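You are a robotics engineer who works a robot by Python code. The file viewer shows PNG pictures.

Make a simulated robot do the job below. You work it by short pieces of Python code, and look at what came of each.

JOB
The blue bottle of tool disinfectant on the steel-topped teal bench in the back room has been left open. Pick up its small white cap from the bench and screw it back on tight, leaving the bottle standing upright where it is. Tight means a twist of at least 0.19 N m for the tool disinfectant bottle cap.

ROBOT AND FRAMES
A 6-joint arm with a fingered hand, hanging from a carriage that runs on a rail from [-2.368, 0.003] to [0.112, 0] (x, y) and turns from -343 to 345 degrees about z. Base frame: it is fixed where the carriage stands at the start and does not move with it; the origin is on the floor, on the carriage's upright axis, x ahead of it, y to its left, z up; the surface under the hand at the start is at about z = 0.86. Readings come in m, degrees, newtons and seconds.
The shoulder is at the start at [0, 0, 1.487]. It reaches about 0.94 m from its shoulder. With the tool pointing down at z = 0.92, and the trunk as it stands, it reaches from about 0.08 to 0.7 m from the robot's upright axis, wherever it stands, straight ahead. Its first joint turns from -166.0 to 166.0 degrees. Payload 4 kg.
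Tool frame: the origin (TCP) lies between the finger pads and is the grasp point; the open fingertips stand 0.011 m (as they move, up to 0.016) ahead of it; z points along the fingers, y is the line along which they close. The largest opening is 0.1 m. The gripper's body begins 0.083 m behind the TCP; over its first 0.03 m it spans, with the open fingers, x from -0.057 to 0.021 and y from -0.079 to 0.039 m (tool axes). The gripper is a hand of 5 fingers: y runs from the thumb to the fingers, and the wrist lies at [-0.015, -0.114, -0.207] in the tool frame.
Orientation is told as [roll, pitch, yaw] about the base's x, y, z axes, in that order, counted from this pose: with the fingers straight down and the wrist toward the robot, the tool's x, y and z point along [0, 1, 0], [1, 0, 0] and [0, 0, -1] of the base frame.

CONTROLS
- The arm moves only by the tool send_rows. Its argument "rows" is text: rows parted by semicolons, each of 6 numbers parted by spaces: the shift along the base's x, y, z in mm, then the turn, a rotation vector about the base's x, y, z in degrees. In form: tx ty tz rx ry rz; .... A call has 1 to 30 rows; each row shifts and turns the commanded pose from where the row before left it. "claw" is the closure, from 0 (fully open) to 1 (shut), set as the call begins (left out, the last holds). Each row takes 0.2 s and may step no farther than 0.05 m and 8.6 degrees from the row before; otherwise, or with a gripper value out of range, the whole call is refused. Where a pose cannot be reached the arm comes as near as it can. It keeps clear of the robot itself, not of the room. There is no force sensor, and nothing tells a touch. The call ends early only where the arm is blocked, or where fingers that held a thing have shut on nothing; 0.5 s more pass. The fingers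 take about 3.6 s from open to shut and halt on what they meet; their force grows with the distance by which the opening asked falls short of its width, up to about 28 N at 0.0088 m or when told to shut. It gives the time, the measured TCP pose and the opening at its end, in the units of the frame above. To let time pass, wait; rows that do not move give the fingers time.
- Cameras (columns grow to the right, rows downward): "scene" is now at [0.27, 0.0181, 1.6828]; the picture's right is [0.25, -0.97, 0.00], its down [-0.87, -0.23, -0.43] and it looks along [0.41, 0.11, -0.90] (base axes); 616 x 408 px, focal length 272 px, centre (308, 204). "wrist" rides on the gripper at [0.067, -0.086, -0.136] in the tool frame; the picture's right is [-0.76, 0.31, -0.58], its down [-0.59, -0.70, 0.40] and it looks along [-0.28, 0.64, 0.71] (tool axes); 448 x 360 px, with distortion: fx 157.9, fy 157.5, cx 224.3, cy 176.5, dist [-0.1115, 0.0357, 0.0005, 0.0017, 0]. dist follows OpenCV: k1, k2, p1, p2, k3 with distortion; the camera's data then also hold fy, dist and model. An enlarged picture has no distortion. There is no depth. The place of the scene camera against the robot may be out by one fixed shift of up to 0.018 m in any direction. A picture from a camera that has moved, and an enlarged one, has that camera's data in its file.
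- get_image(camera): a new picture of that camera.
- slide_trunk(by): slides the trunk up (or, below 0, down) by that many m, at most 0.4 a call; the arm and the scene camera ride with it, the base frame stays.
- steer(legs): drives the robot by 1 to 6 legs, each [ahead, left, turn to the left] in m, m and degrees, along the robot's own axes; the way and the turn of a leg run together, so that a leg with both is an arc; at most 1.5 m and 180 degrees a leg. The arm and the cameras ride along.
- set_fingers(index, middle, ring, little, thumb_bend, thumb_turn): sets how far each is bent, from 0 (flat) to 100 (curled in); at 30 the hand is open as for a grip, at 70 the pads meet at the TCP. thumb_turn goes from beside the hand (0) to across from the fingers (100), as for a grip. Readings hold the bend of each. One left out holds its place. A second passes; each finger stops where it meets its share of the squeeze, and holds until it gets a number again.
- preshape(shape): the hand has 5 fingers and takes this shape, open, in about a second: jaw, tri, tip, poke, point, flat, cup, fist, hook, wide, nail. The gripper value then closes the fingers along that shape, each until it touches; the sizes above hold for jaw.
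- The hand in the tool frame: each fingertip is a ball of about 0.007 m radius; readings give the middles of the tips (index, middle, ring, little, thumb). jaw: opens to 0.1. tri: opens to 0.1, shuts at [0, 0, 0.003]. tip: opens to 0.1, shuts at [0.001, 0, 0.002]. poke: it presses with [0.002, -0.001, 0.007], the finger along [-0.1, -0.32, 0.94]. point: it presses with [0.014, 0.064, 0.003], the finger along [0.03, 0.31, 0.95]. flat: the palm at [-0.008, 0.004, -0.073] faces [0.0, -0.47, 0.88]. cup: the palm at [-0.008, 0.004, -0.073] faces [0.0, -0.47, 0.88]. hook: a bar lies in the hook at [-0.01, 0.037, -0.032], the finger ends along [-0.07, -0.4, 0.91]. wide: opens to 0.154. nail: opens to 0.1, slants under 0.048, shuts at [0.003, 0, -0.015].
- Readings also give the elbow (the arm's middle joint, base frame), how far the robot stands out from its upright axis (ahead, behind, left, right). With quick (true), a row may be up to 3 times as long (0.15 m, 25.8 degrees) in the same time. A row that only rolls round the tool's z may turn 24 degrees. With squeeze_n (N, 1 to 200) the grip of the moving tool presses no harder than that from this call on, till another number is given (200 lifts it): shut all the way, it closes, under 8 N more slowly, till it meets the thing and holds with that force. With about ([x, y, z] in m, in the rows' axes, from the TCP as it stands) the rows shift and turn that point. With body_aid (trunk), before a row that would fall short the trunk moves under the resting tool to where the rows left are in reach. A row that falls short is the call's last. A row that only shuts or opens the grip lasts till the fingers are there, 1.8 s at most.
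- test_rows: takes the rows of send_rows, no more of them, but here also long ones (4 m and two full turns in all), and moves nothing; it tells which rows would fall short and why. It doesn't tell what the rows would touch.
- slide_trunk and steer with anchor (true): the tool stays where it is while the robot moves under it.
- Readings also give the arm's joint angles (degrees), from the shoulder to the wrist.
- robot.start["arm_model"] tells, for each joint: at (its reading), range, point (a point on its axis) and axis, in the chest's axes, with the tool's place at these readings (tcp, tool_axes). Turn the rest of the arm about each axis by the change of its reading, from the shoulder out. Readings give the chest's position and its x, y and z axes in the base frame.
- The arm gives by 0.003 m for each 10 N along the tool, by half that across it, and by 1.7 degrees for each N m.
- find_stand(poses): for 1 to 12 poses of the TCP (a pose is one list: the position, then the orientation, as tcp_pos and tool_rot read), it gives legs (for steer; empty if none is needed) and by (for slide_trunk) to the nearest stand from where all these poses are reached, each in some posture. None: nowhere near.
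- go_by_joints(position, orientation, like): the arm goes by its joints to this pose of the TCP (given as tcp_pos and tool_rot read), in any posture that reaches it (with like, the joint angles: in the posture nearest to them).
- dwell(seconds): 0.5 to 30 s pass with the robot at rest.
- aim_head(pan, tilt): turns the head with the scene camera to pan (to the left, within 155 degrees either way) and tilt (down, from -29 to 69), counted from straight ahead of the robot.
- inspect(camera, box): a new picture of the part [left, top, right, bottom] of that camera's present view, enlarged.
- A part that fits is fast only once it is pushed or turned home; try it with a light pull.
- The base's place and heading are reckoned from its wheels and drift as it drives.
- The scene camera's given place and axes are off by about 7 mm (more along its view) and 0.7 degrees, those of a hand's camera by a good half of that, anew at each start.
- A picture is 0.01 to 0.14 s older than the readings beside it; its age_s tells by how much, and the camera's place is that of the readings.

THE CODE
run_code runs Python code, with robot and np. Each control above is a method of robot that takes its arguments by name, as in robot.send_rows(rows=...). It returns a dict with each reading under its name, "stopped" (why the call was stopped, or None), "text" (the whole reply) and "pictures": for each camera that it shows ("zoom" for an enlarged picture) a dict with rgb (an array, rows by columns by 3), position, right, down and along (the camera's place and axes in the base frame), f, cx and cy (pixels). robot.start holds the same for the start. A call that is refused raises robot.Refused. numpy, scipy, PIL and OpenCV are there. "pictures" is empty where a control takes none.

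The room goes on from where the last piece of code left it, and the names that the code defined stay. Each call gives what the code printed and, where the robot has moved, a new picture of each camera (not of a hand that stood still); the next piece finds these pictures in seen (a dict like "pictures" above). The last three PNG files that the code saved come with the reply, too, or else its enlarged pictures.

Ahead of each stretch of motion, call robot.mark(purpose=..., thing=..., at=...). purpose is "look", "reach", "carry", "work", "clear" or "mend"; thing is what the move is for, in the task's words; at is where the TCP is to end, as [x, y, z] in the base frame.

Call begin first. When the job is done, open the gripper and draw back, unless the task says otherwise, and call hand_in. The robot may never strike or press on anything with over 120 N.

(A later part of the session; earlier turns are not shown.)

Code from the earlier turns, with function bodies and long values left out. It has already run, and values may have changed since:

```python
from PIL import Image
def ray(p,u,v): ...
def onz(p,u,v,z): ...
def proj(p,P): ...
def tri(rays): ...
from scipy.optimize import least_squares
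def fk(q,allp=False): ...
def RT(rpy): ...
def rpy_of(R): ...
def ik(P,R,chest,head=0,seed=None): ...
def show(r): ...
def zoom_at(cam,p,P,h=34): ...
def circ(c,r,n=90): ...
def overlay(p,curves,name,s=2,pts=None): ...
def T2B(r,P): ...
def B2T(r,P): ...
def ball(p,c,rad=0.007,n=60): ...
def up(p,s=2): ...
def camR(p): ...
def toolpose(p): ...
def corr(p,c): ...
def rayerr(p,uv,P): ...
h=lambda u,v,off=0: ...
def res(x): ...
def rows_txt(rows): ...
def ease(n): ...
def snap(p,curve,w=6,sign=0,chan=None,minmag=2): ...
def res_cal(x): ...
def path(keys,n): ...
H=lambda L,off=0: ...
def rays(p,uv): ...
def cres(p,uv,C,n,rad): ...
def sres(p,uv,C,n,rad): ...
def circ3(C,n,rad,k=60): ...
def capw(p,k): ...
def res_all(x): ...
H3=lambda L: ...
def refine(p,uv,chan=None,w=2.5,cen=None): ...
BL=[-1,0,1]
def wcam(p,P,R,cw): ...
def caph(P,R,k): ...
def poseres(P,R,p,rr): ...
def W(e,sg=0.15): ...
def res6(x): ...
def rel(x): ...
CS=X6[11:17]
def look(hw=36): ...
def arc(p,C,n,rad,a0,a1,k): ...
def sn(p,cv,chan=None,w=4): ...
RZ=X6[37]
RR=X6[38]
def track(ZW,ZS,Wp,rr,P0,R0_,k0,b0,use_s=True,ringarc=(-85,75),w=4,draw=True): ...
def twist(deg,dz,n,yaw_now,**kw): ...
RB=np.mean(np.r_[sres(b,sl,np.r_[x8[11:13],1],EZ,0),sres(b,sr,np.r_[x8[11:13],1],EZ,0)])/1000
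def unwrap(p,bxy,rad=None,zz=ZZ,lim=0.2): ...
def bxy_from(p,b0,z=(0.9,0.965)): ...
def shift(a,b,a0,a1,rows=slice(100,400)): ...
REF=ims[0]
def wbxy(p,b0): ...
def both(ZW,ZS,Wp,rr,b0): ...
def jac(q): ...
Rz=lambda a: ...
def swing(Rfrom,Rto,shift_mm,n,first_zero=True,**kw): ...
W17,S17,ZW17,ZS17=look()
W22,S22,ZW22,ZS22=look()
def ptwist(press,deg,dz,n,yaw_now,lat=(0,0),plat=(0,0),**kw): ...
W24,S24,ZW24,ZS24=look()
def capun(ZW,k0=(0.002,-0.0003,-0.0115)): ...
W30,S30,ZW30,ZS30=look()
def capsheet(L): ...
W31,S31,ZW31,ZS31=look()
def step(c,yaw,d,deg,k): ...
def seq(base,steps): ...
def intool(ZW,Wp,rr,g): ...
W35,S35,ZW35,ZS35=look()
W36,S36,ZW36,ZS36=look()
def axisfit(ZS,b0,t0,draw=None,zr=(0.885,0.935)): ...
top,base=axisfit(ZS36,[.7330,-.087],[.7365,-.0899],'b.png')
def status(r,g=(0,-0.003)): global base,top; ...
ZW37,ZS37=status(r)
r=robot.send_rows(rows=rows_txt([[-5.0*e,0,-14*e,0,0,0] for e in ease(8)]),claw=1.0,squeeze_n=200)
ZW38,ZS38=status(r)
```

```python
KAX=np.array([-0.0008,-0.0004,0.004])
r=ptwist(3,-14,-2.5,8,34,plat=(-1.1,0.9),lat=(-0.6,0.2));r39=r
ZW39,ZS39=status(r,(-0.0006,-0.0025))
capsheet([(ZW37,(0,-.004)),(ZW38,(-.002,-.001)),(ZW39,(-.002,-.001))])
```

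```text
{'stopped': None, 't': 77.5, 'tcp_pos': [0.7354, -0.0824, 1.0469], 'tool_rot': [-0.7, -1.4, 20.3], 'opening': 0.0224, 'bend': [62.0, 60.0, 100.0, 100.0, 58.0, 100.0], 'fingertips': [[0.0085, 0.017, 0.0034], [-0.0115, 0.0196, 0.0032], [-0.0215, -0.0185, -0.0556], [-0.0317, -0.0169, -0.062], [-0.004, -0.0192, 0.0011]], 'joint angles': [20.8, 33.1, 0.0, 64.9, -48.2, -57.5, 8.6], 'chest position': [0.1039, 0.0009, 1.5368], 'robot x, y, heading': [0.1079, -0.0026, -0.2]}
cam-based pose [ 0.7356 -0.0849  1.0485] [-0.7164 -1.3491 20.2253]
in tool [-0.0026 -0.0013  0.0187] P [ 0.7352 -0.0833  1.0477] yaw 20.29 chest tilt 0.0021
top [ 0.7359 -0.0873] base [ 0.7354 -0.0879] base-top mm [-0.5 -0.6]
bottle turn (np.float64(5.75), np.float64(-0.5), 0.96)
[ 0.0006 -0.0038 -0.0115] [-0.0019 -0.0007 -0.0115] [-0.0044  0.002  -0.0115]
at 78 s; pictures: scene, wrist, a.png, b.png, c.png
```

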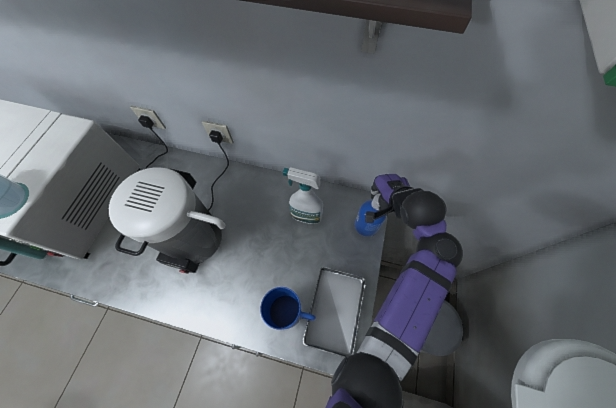

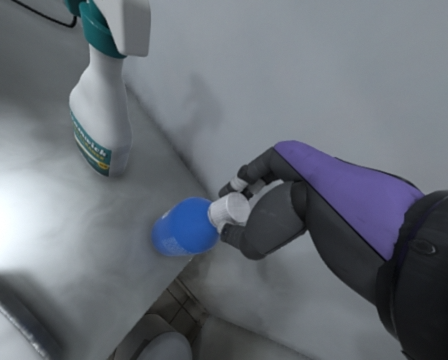

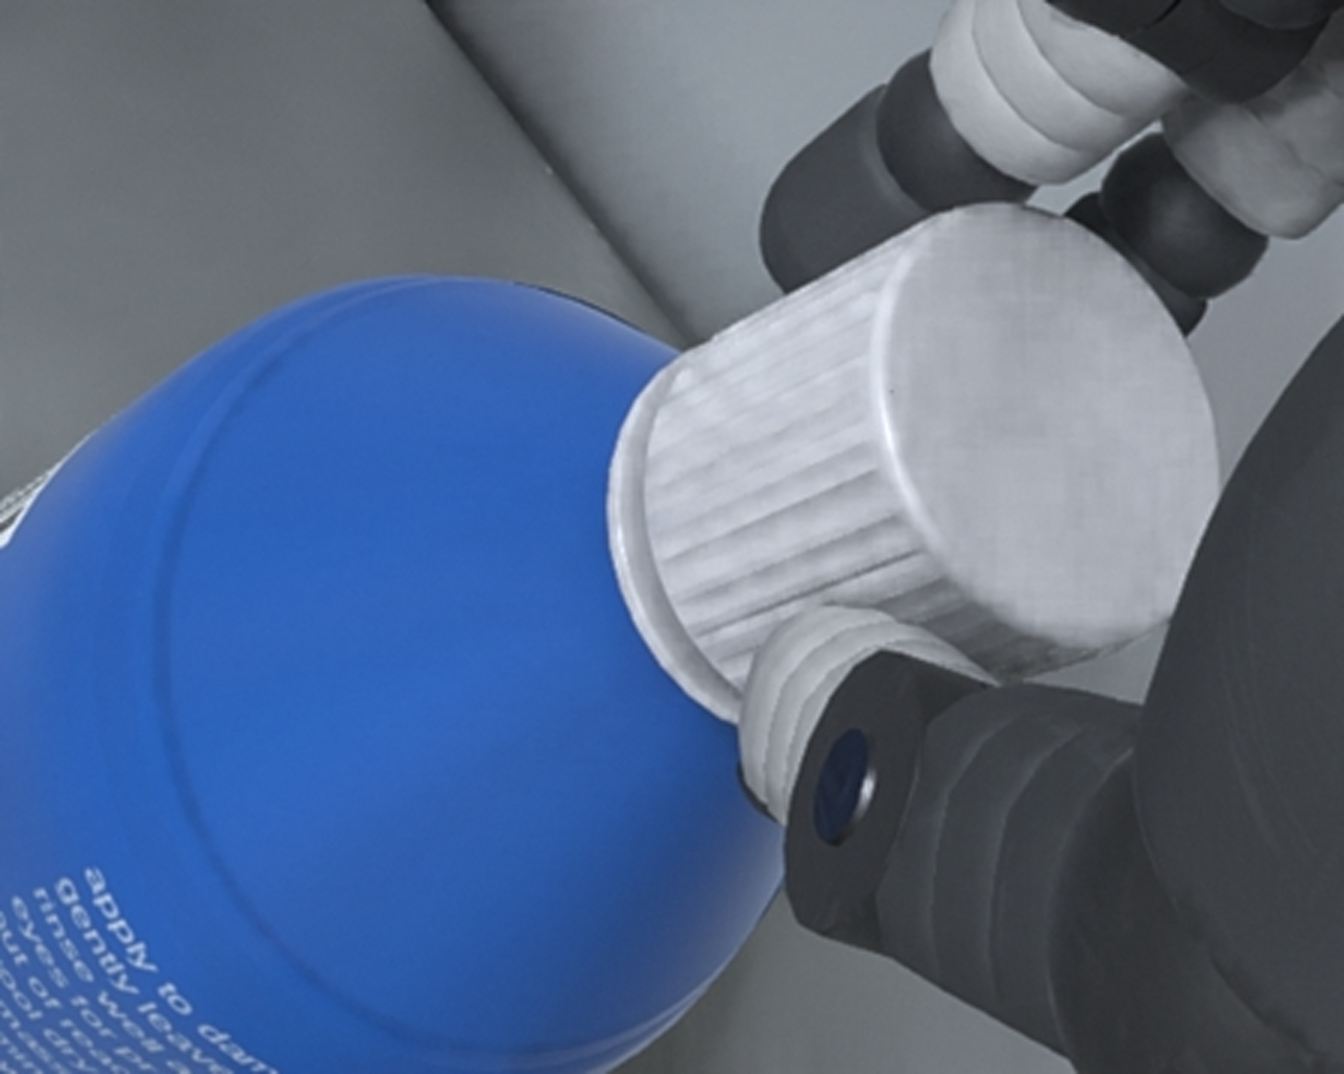

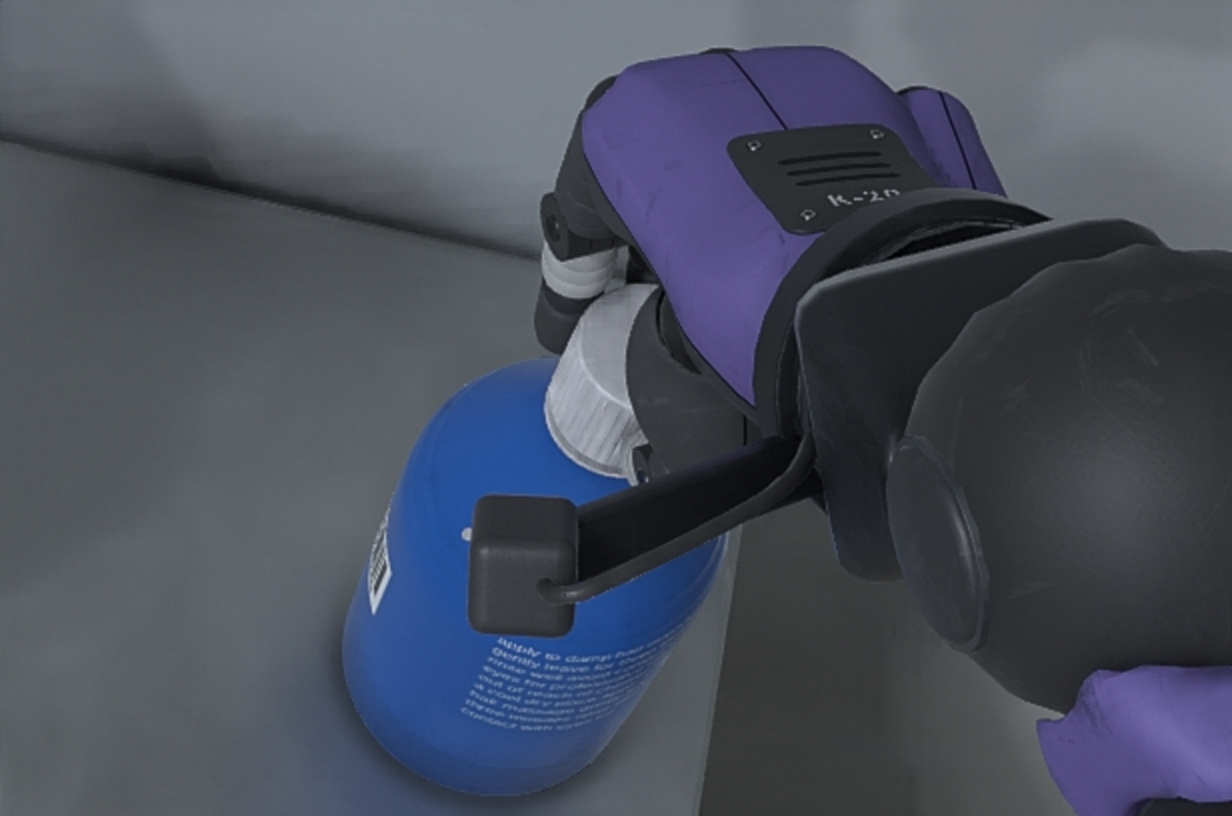

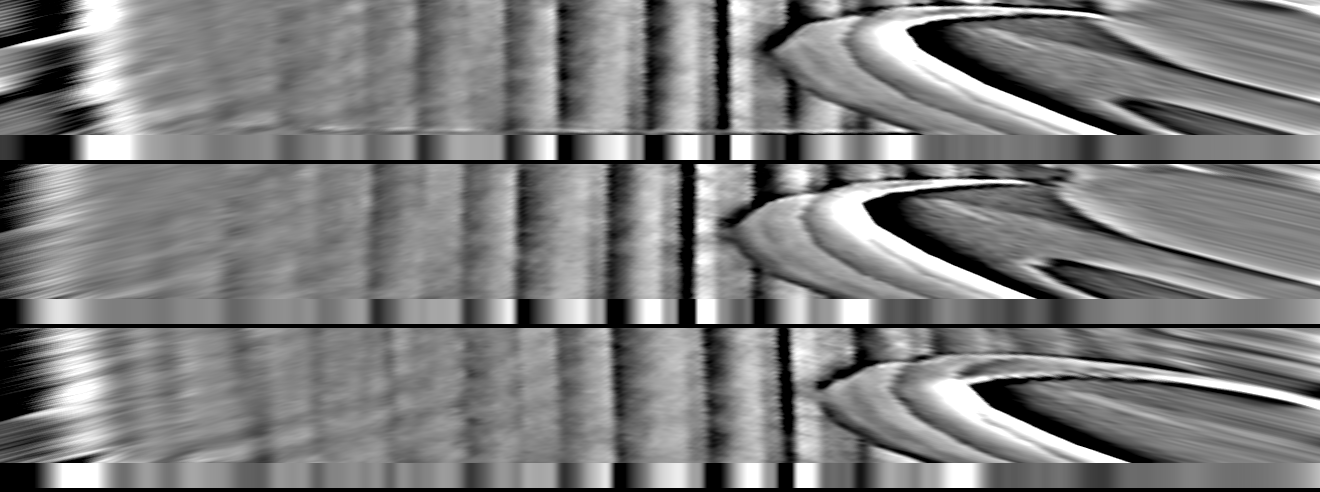

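```python
KAX=np.array([-0.0027,0.0005,0.004])
r=ptwist(0,-9,-1.0,6,20,lat=(-0.1,0));r40=r
ZW40,ZS40=status(r,(-0.003,-0.001))
def capsheet(L):
    out=[]
    for Z,k0 in L:
        x,hp=capun(Z,k0);print(x,end=' ')
        im=np.clip(128+hp*700,0,255).astype(np.uint8);pr=np.clip(128+hp[5:-10].mean(0)*1500,0,255).astype(np.uint8)
        out+=[im,np.tile(pr,(25,1)),np.zeros((4,im.shape[1]),np.uint8)]
    print();Image.fromarray(np.vstack(out)).save('c.png')
capsheet([(ZW37,(0,-.003,-.0098)),(ZW38,(-.001,-.002,-.0127)),(ZW39,(-.003,-.0005,-.0144)),(ZW40,(-.003,-.0005,-.0155))])
```

```text
{'stopped': None, 't': 79.0, 'tcp_pos': [0.7375, -0.0837, 1.0483], 'tool_rot': [-0.6, -1.2, 11.2], 'opening': 0.0224, 'bend': [63.0, 60.0, 100.0, 100.0, 58.0, 100.0], 'fingertips': [[0.0091, 0.0156, 0.0037], [-0.0127, 0.0205, 0.0039], [-0.0215, -0.0185, -0.0556], [-0.0317, -0.0169, -0.062], [-0.006, -0.0178, 0.0016]], 'joint angles': [18.1, 29.6, 0.0, 70.5, -37.1, -60.4, 9.2], 'chest position': [0.1041, 0.0008, 1.5367], 'robot x, y, heading': [0.1079, -0.0026, -0.2]}
cam-based pose [ 0.7371 -0.0839  1.0472] [-0.458  -1.2917 11.2688]
in tool [-0.0032 -0.0011  0.0184] P [ 0.7367 -0.0834  1.0474] yaw 11.26 chest tilt 0.0024
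top [ 0.7374 -0.0883] base [ 0.7371 -0.0889] base-top mm [-0.3 -0.6]
bottle turn (np.float64(0.5), np.float64(-0.25), 0.97)
[-0.0006 -0.0025 -0.0098] [-0.0011 -0.0017 -0.0127] [-0.0031 -0.0001 -0.0144] [-0.0032 -0.0007 -0.0155]
at 79 s; pictures: scene, wrist, a.png, b.png, c.png
```

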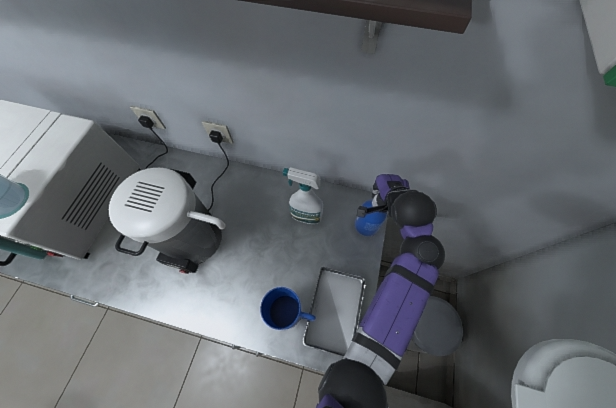

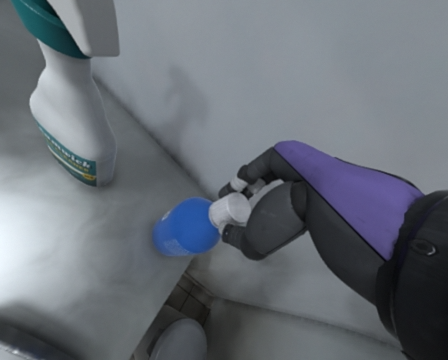

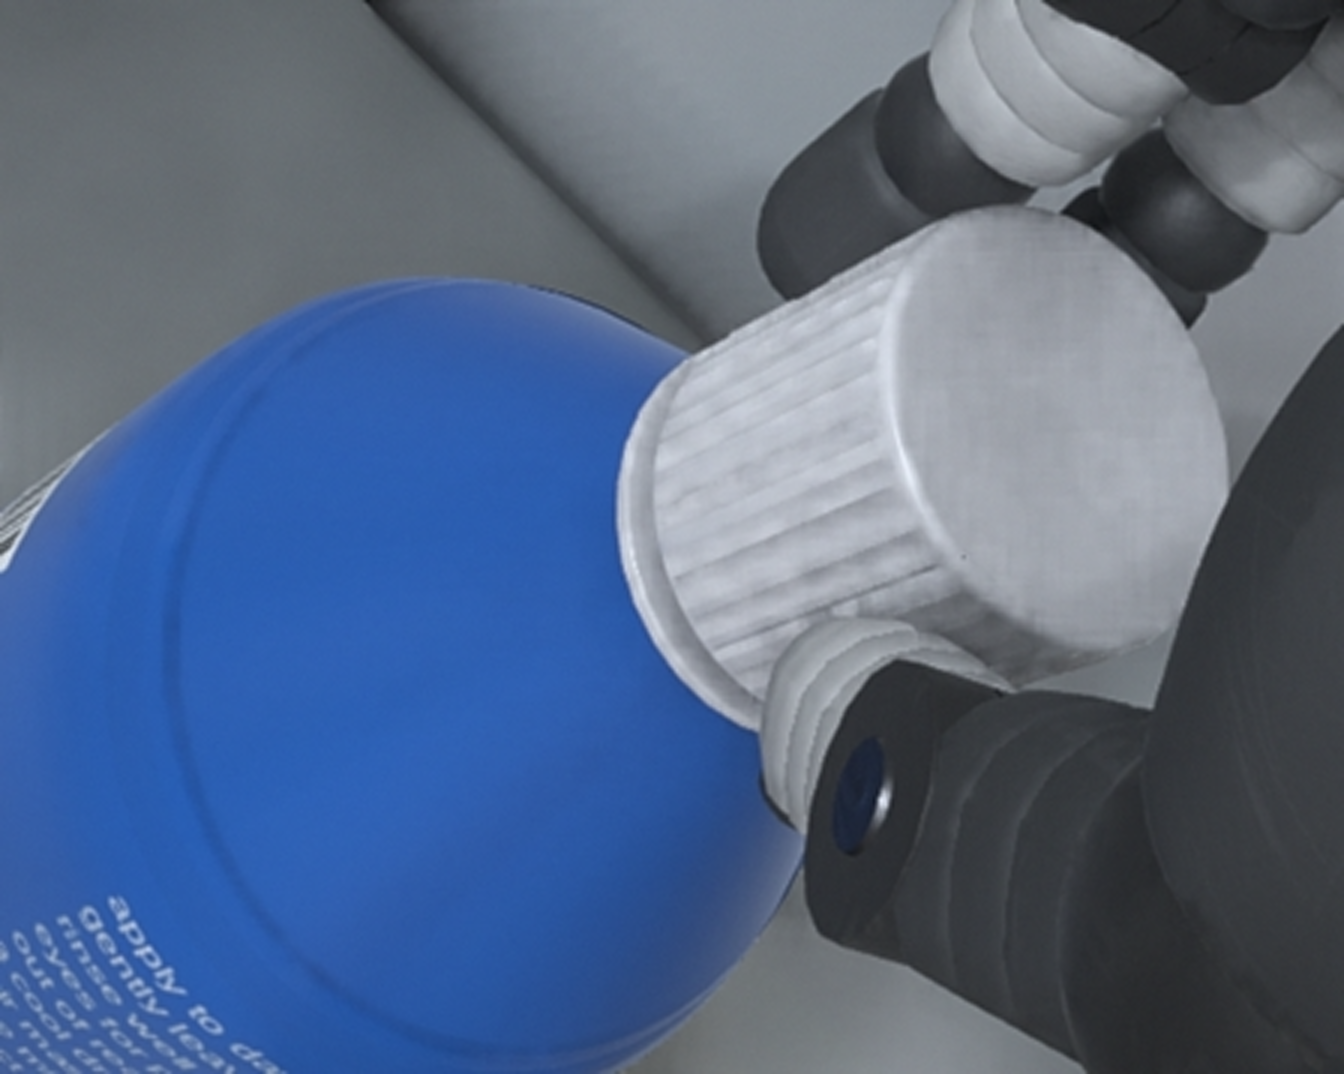

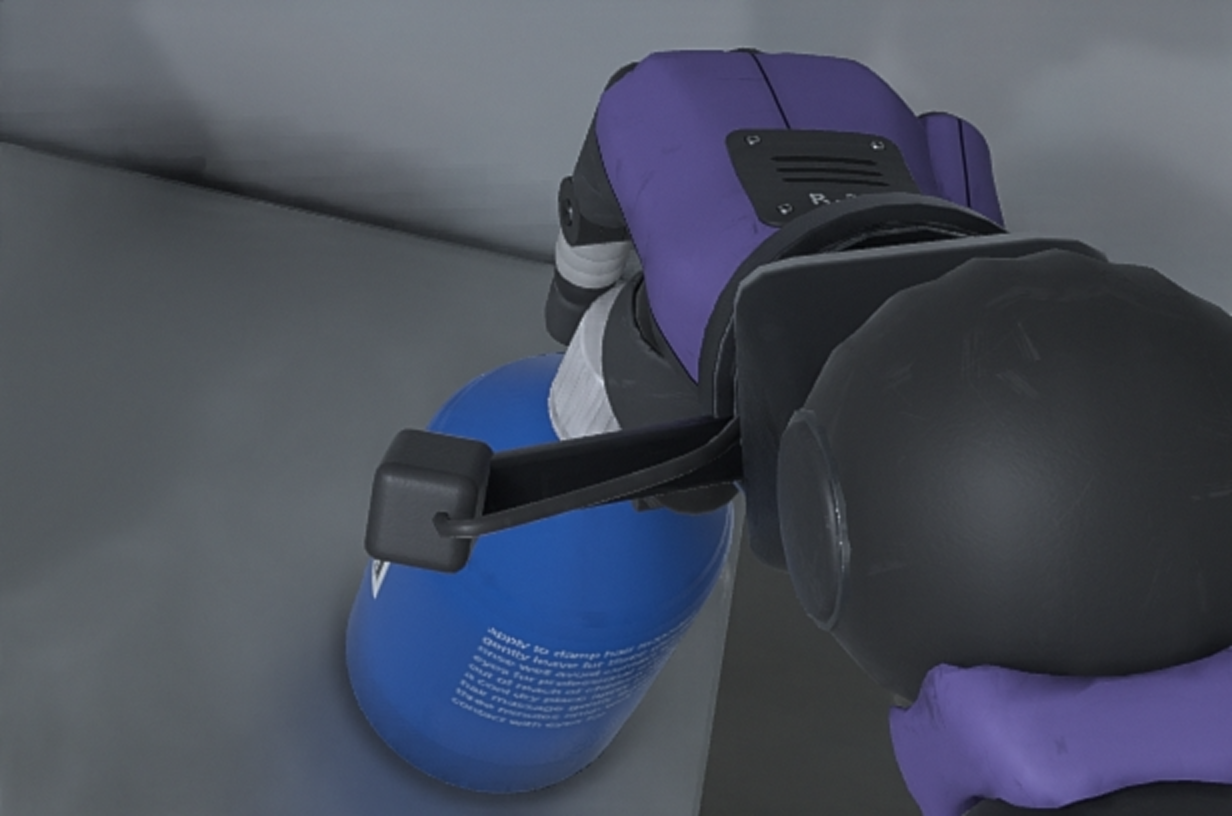

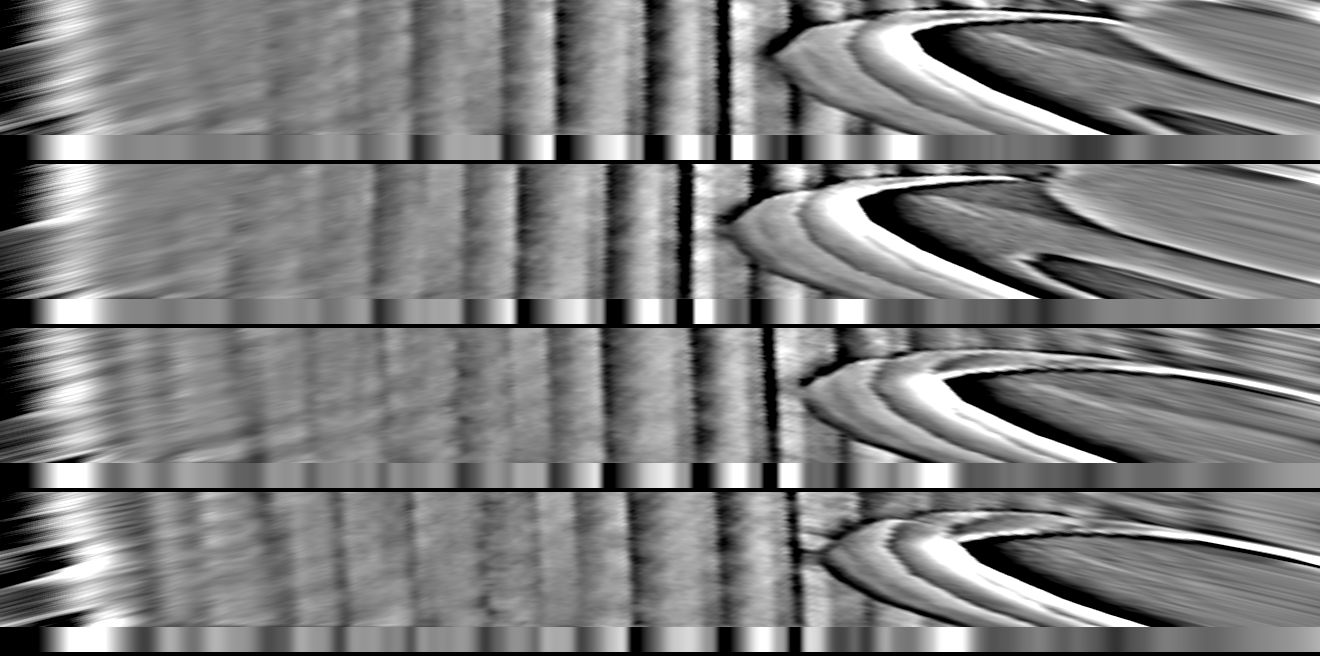

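```python
KAX=np.array([-0.0032,0.0008,0.004])
r=ptwist(0,-7,-1.0,5,11,lat=(-0.9,0.5));r41=r
ZW41,ZS41=status(r,(-0.003,-0.001))
capsheet([(ZW37,(0,-.003,-.0098)),(ZW39,(-.003,-.0005,-.0144)),(ZW40,(-.003,-.0005,-.0150)),(ZW41,(-.003,-.0005,-.0155))])
```

```text
{'stopped': None, 't': 80.4, 'tcp_pos': [0.7373, -0.0836, 1.0481], 'tool_rot': [-0.7, -1.6, 4.4], 'opening': 0.0224, 'bend': [63.0, 59.0, 100.0, 100.0, 58.0, 100.0], 'fingertips': [[0.0091, 0.0156, 0.0037], [-0.0121, 0.021, 0.0039], [-0.0215, -0.0185, -0.0556], [-0.0317, -0.0169, -0.062], [-0.0067, -0.0181, -0.0003]], 'joint angles': [15.2, 26.9, 0.0, 74.6, -25.5, -62.2, 6.9], 'chest position': [0.1047, -0.001, 1.5363], 'robot x, y, heading': [0.1079, -0.0026, -0.2]}
cam-based pose [ 0.7371 -0.0833  1.0464] [-0.732  -1.6504  4.4409]
in tool [-0.0041 -0.0009  0.018 ] P [ 0.7368 -0.0835  1.0469] yaw 4.43 chest tilt 0.0025
top [ 0.7359 -0.085 ] base [ 0.7371 -0.0908] base-top mm [ 1.2 -5.8]
bottle turn (np.float64(-0.75), np.float64(-2.25), 0.8)
[-0.0006 -0.0025 -0.0098] [-0.0031 -0.0001 -0.0144] [-0.0036 -0.0003 -0.015 ] [-0.0042 -0.0001 -0.0155]
at 80 s; pictures: scene, wrist, a.png, b.png, c.png
```

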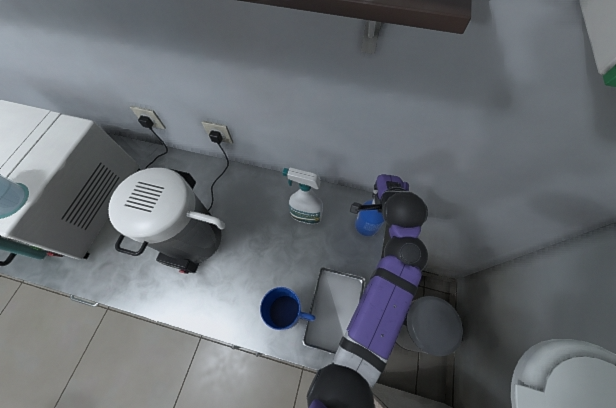

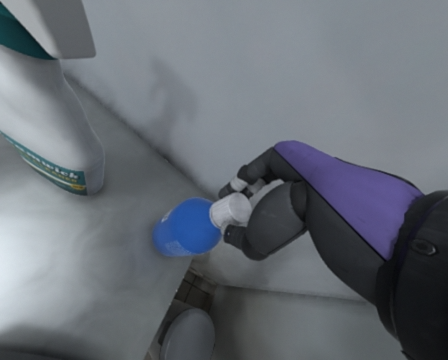

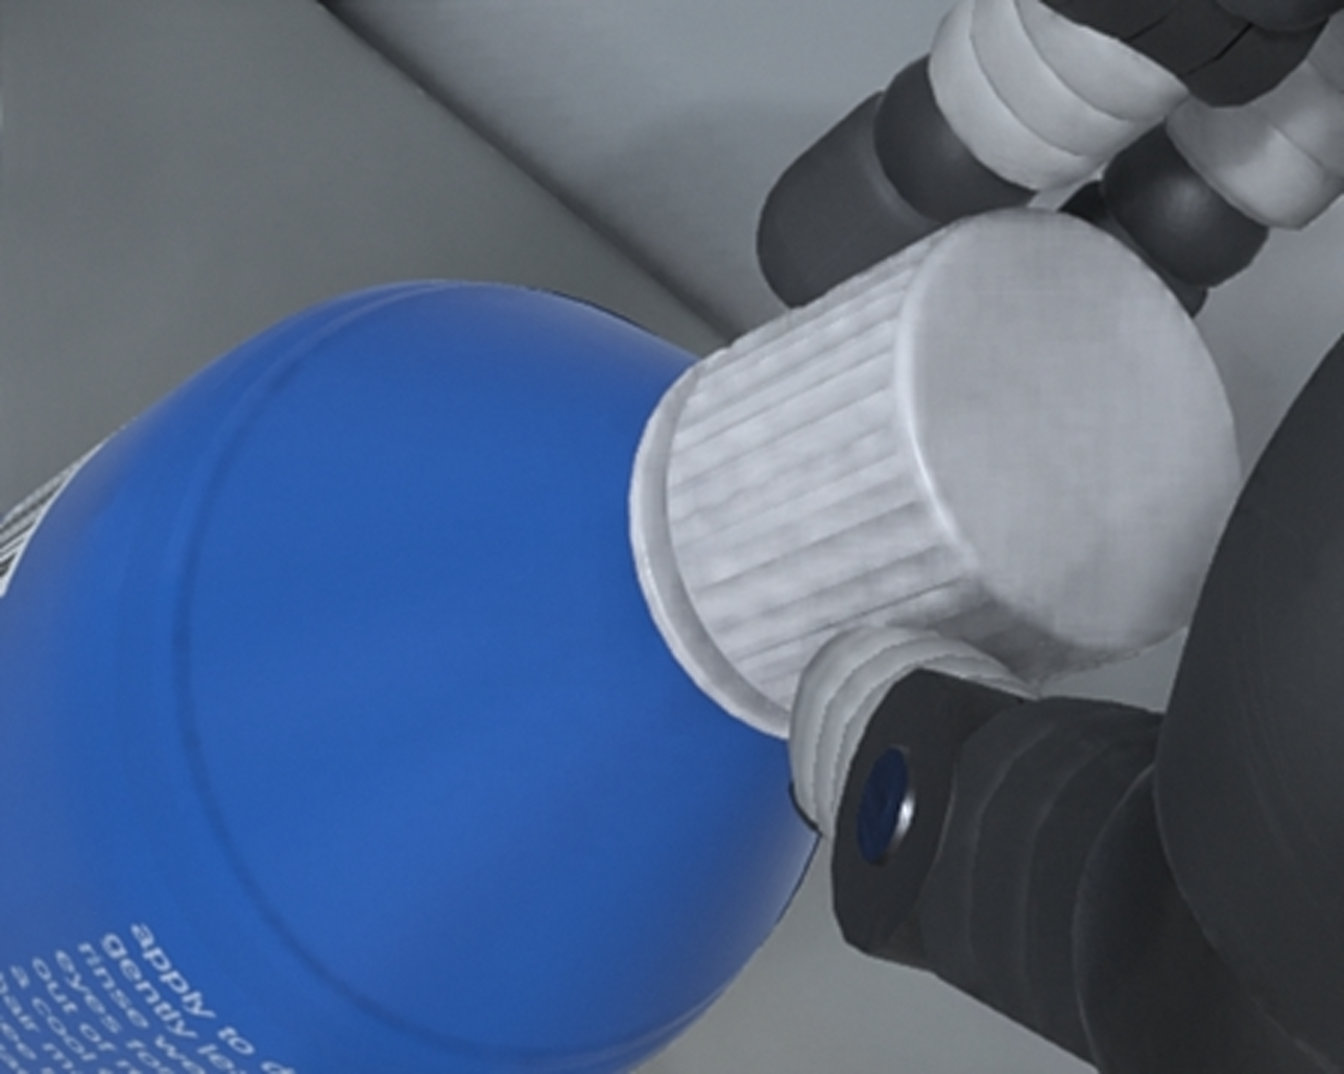

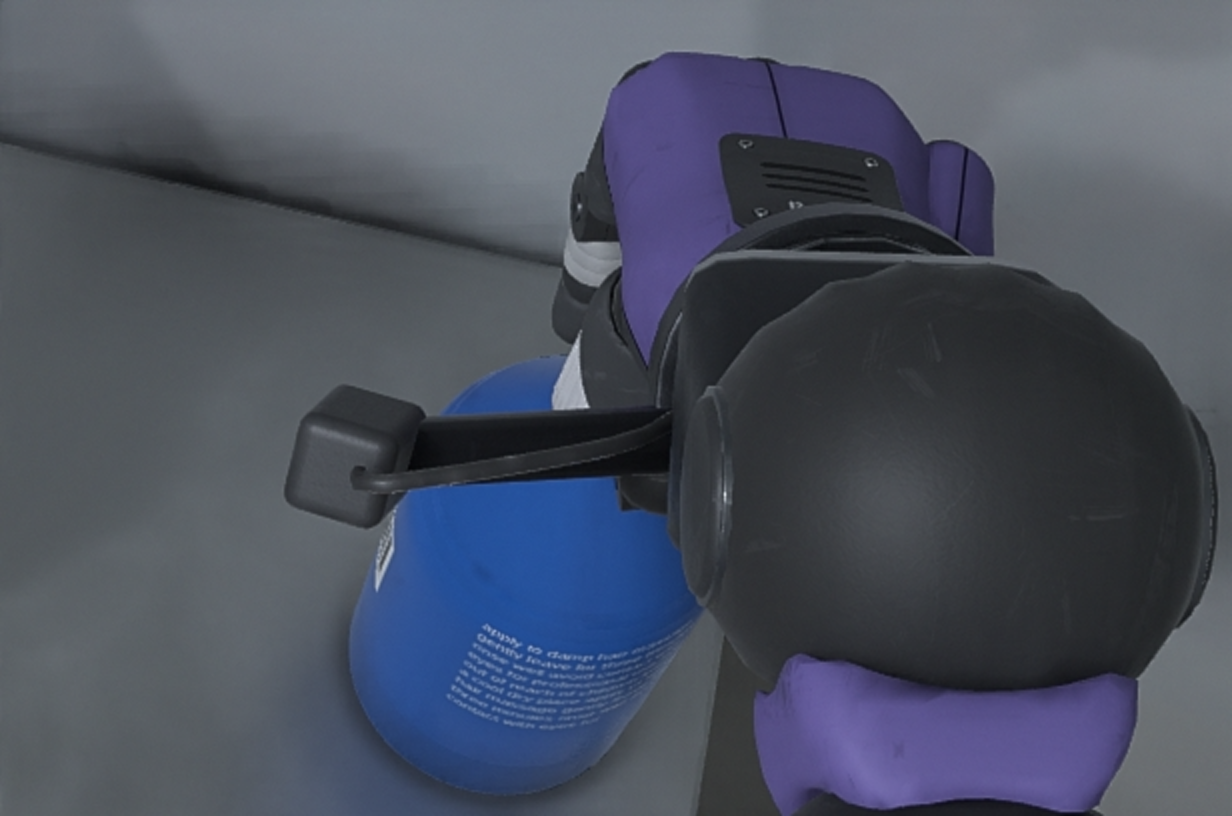

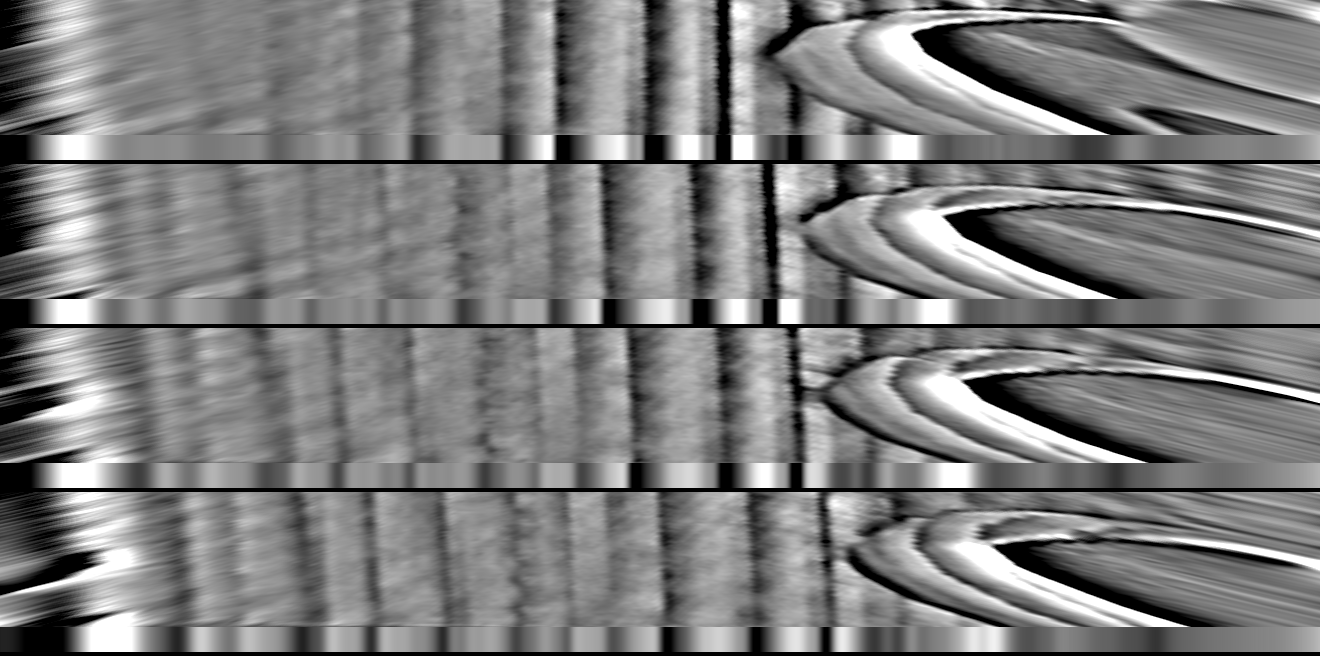

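```python
robot.mark(purpose='clear',thing='small white cap',at=[0.66,-0.075,1.13])
r=robot.send_rows(rows=rows_txt([[7.6*e,-1.1*e,16*e,0,0,0] for e in ease(6)]));show(r);r42=r
base=np.array([0.7371,-0.090])
ZW42,ZS42=status(r,(-0.003,-0.001))
p=corr(ZS42,CS);bb=bxy_from(p,[0.7371,-0.090],(0.885,0.93));print(bb,shift(REF,unwrap(p,bb),155,195))
```

```text
{'stopped': None, 't': 81.9, 'tcp_pos': [0.7352, -0.0844, 1.0493], 'tool_rot': [-0.2, -0.5, 4.2], 'opening': 0.0217, 'bend': [63.0, 60.0, 100.0, 100.0, 58.0, 100.0], 'fingertips': [[0.0091, 0.0156, 0.0037], [-0.0114, 0.0195, 0.0036], [-0.0215, -0.0185, -0.0556], [-0.0317, -0.0169, -0.062], [-0.0069, -0.0191, 0.0009]], 'joint angles': [15.4, 28.1, 0.0, 73.5, -26.6, -63.3, 8.2], 'chest position': [0.1041, 0.0002, 1.5364], 'robot x, y, heading': [0.1078, -0.0026, -0.2]}
cam-based pose [ 0.7363 -0.084   1.0485] [-0.1933 -0.51    4.1599]
in tool [-0.004  -0.0009  0.02  ] P [ 0.7363 -0.084   1.049 ] yaw 4.19 chest tilt 0.0007
top [ 0.7362 -0.0899] base [ 0.7358 -0.0906] base-top mm [-0.4 -0.7]
bottle turn (np.float64(-6.25), np.float64(-0.5), 0.96)
[ 0.7358 -0.0905] (np.float64(-6.25), np.float64(-0.25), 0.96)
at 82 s; pictures: scene, wrist, a.png, b.png
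```

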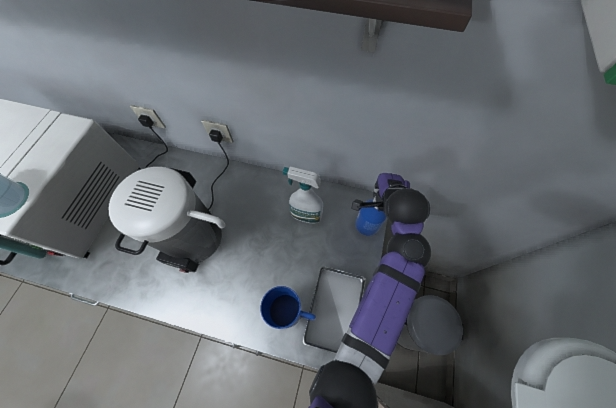

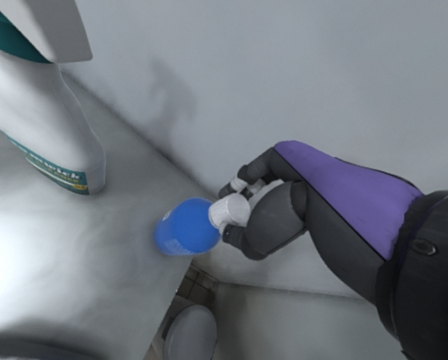

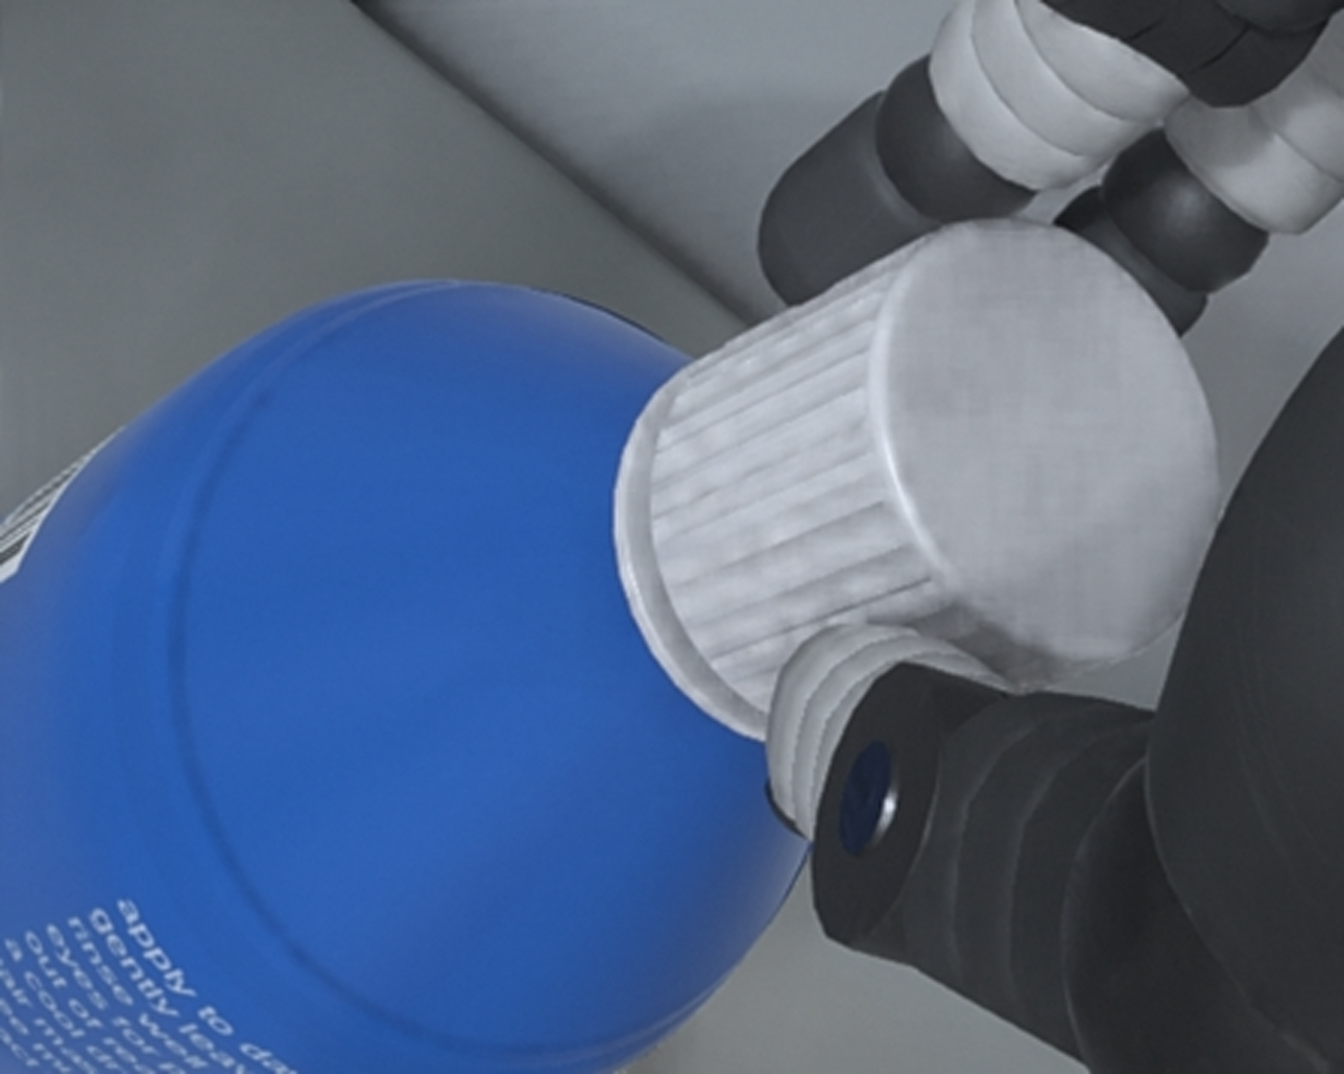

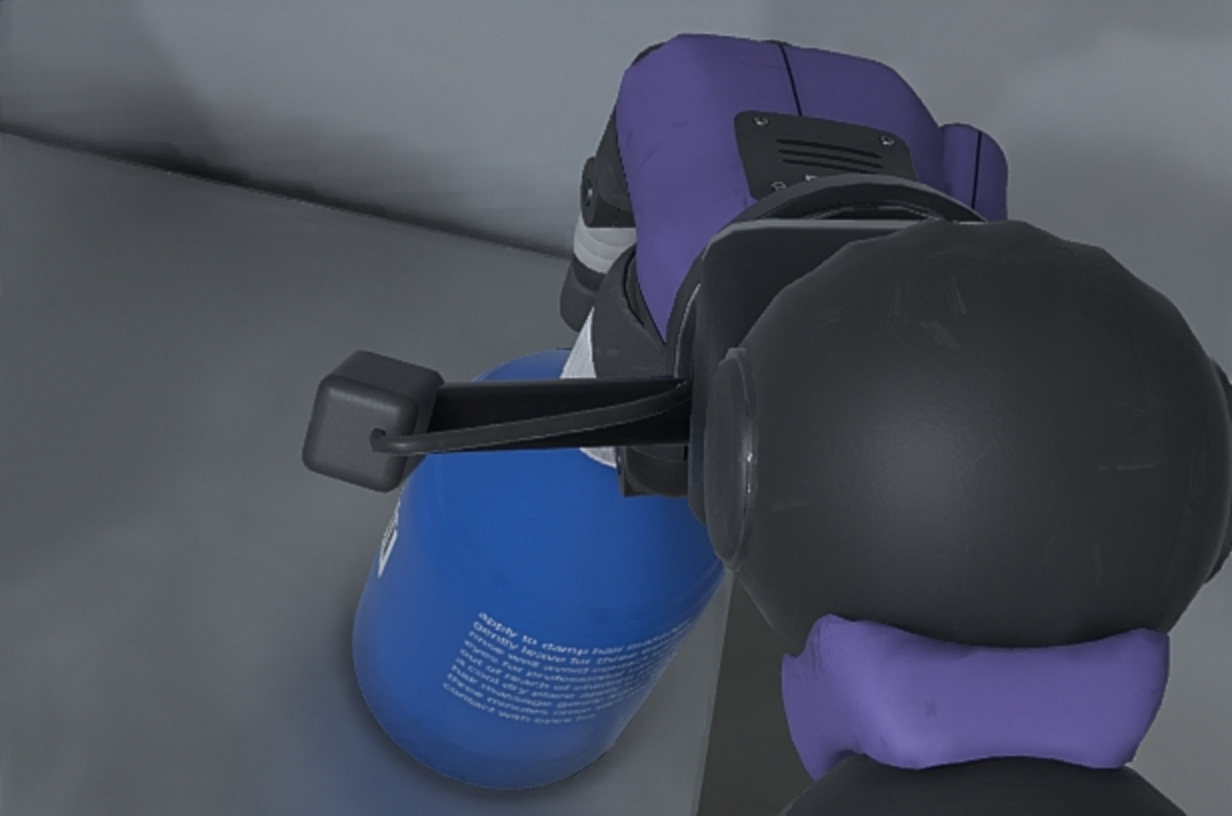

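```python
r=robot.send_rows(rows='1.2 -0.3 2.8 0 0 0; 1.0 -0.3 2.5 0 0 0; 0 -1 1 0 0 0; 0 -1.5 1.5 0 0 0; 0 -1 1.5 0 0 0',claw=0.5);show(r);r43=r
ZW43,ZS43=status(r,(-0.0005,-0.001))
p=corr(ZS43,CS);bb=bxy_from(p,bb,(0.885,0.93));print(bb,shift(REF,unwrap(p,bb),155,195))
capsheet([(ZW37,(0,-.003,-.0098)),(ZW41,(-.003,-.0005,-.0155)),(ZW42,(-.004,-.0005,-.0131)),(ZW43,(-.0005,-.001,-.0098))])
```

```text
{'stopped': None, 't': 83.6, 'tcp_pos': [0.7362, -0.0872, 1.0512], 'tool_rot': [0.0, 0.1, 3.9], 'opening': 0.0523, 'bend': [50.0, 50.0, 94.0, 96.0, 49.0, 100.0], 'fingertips': [[0.0089, 0.0327, 0.0039], [-0.0085, 0.032, 0.0036], [-0.0236, -0.0176, -0.0413], [-0.0332, -0.016, -0.0498], [-0.0002, -0.033, 0.0029]], 'joint angles': [15.9, 28.7, 0.0, 73.2, -27.8, -64.1, 9.2], 'chest position': [0.1036, 0.0003, 1.5365], 'robot x, y, heading': [0.1079, -0.0026, -0.2]}
cam-based pose [ 0.736  -0.0879  1.0508] [0.0611 0.1046 3.9443]
in tool [-0.0009  0.0003  0.0222] P [ 0.7362 -0.0875  1.0512] yaw 3.95 chest tilt 0.0
top [ 0.7364 -0.0894] base [ 0.7358 -0.0909] base-top mm [-0.6 -1.4]
bottle turn (np.float64(-6.0), np.float64(-0.25), 0.97)
[ 0.7359 -0.0907] (np.float64(-6.5), np.float64(0.0), 0.96)
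[-0.0006 -0.0025 -0.0098] [-0.0042 -0.0001 -0.0155] [-0.0045  0.0001 -0.0131] [-0.0019  0.0018 -0.0098]
at 84 s; pictures: scene, wrist, a.png, b.png, c.png
```

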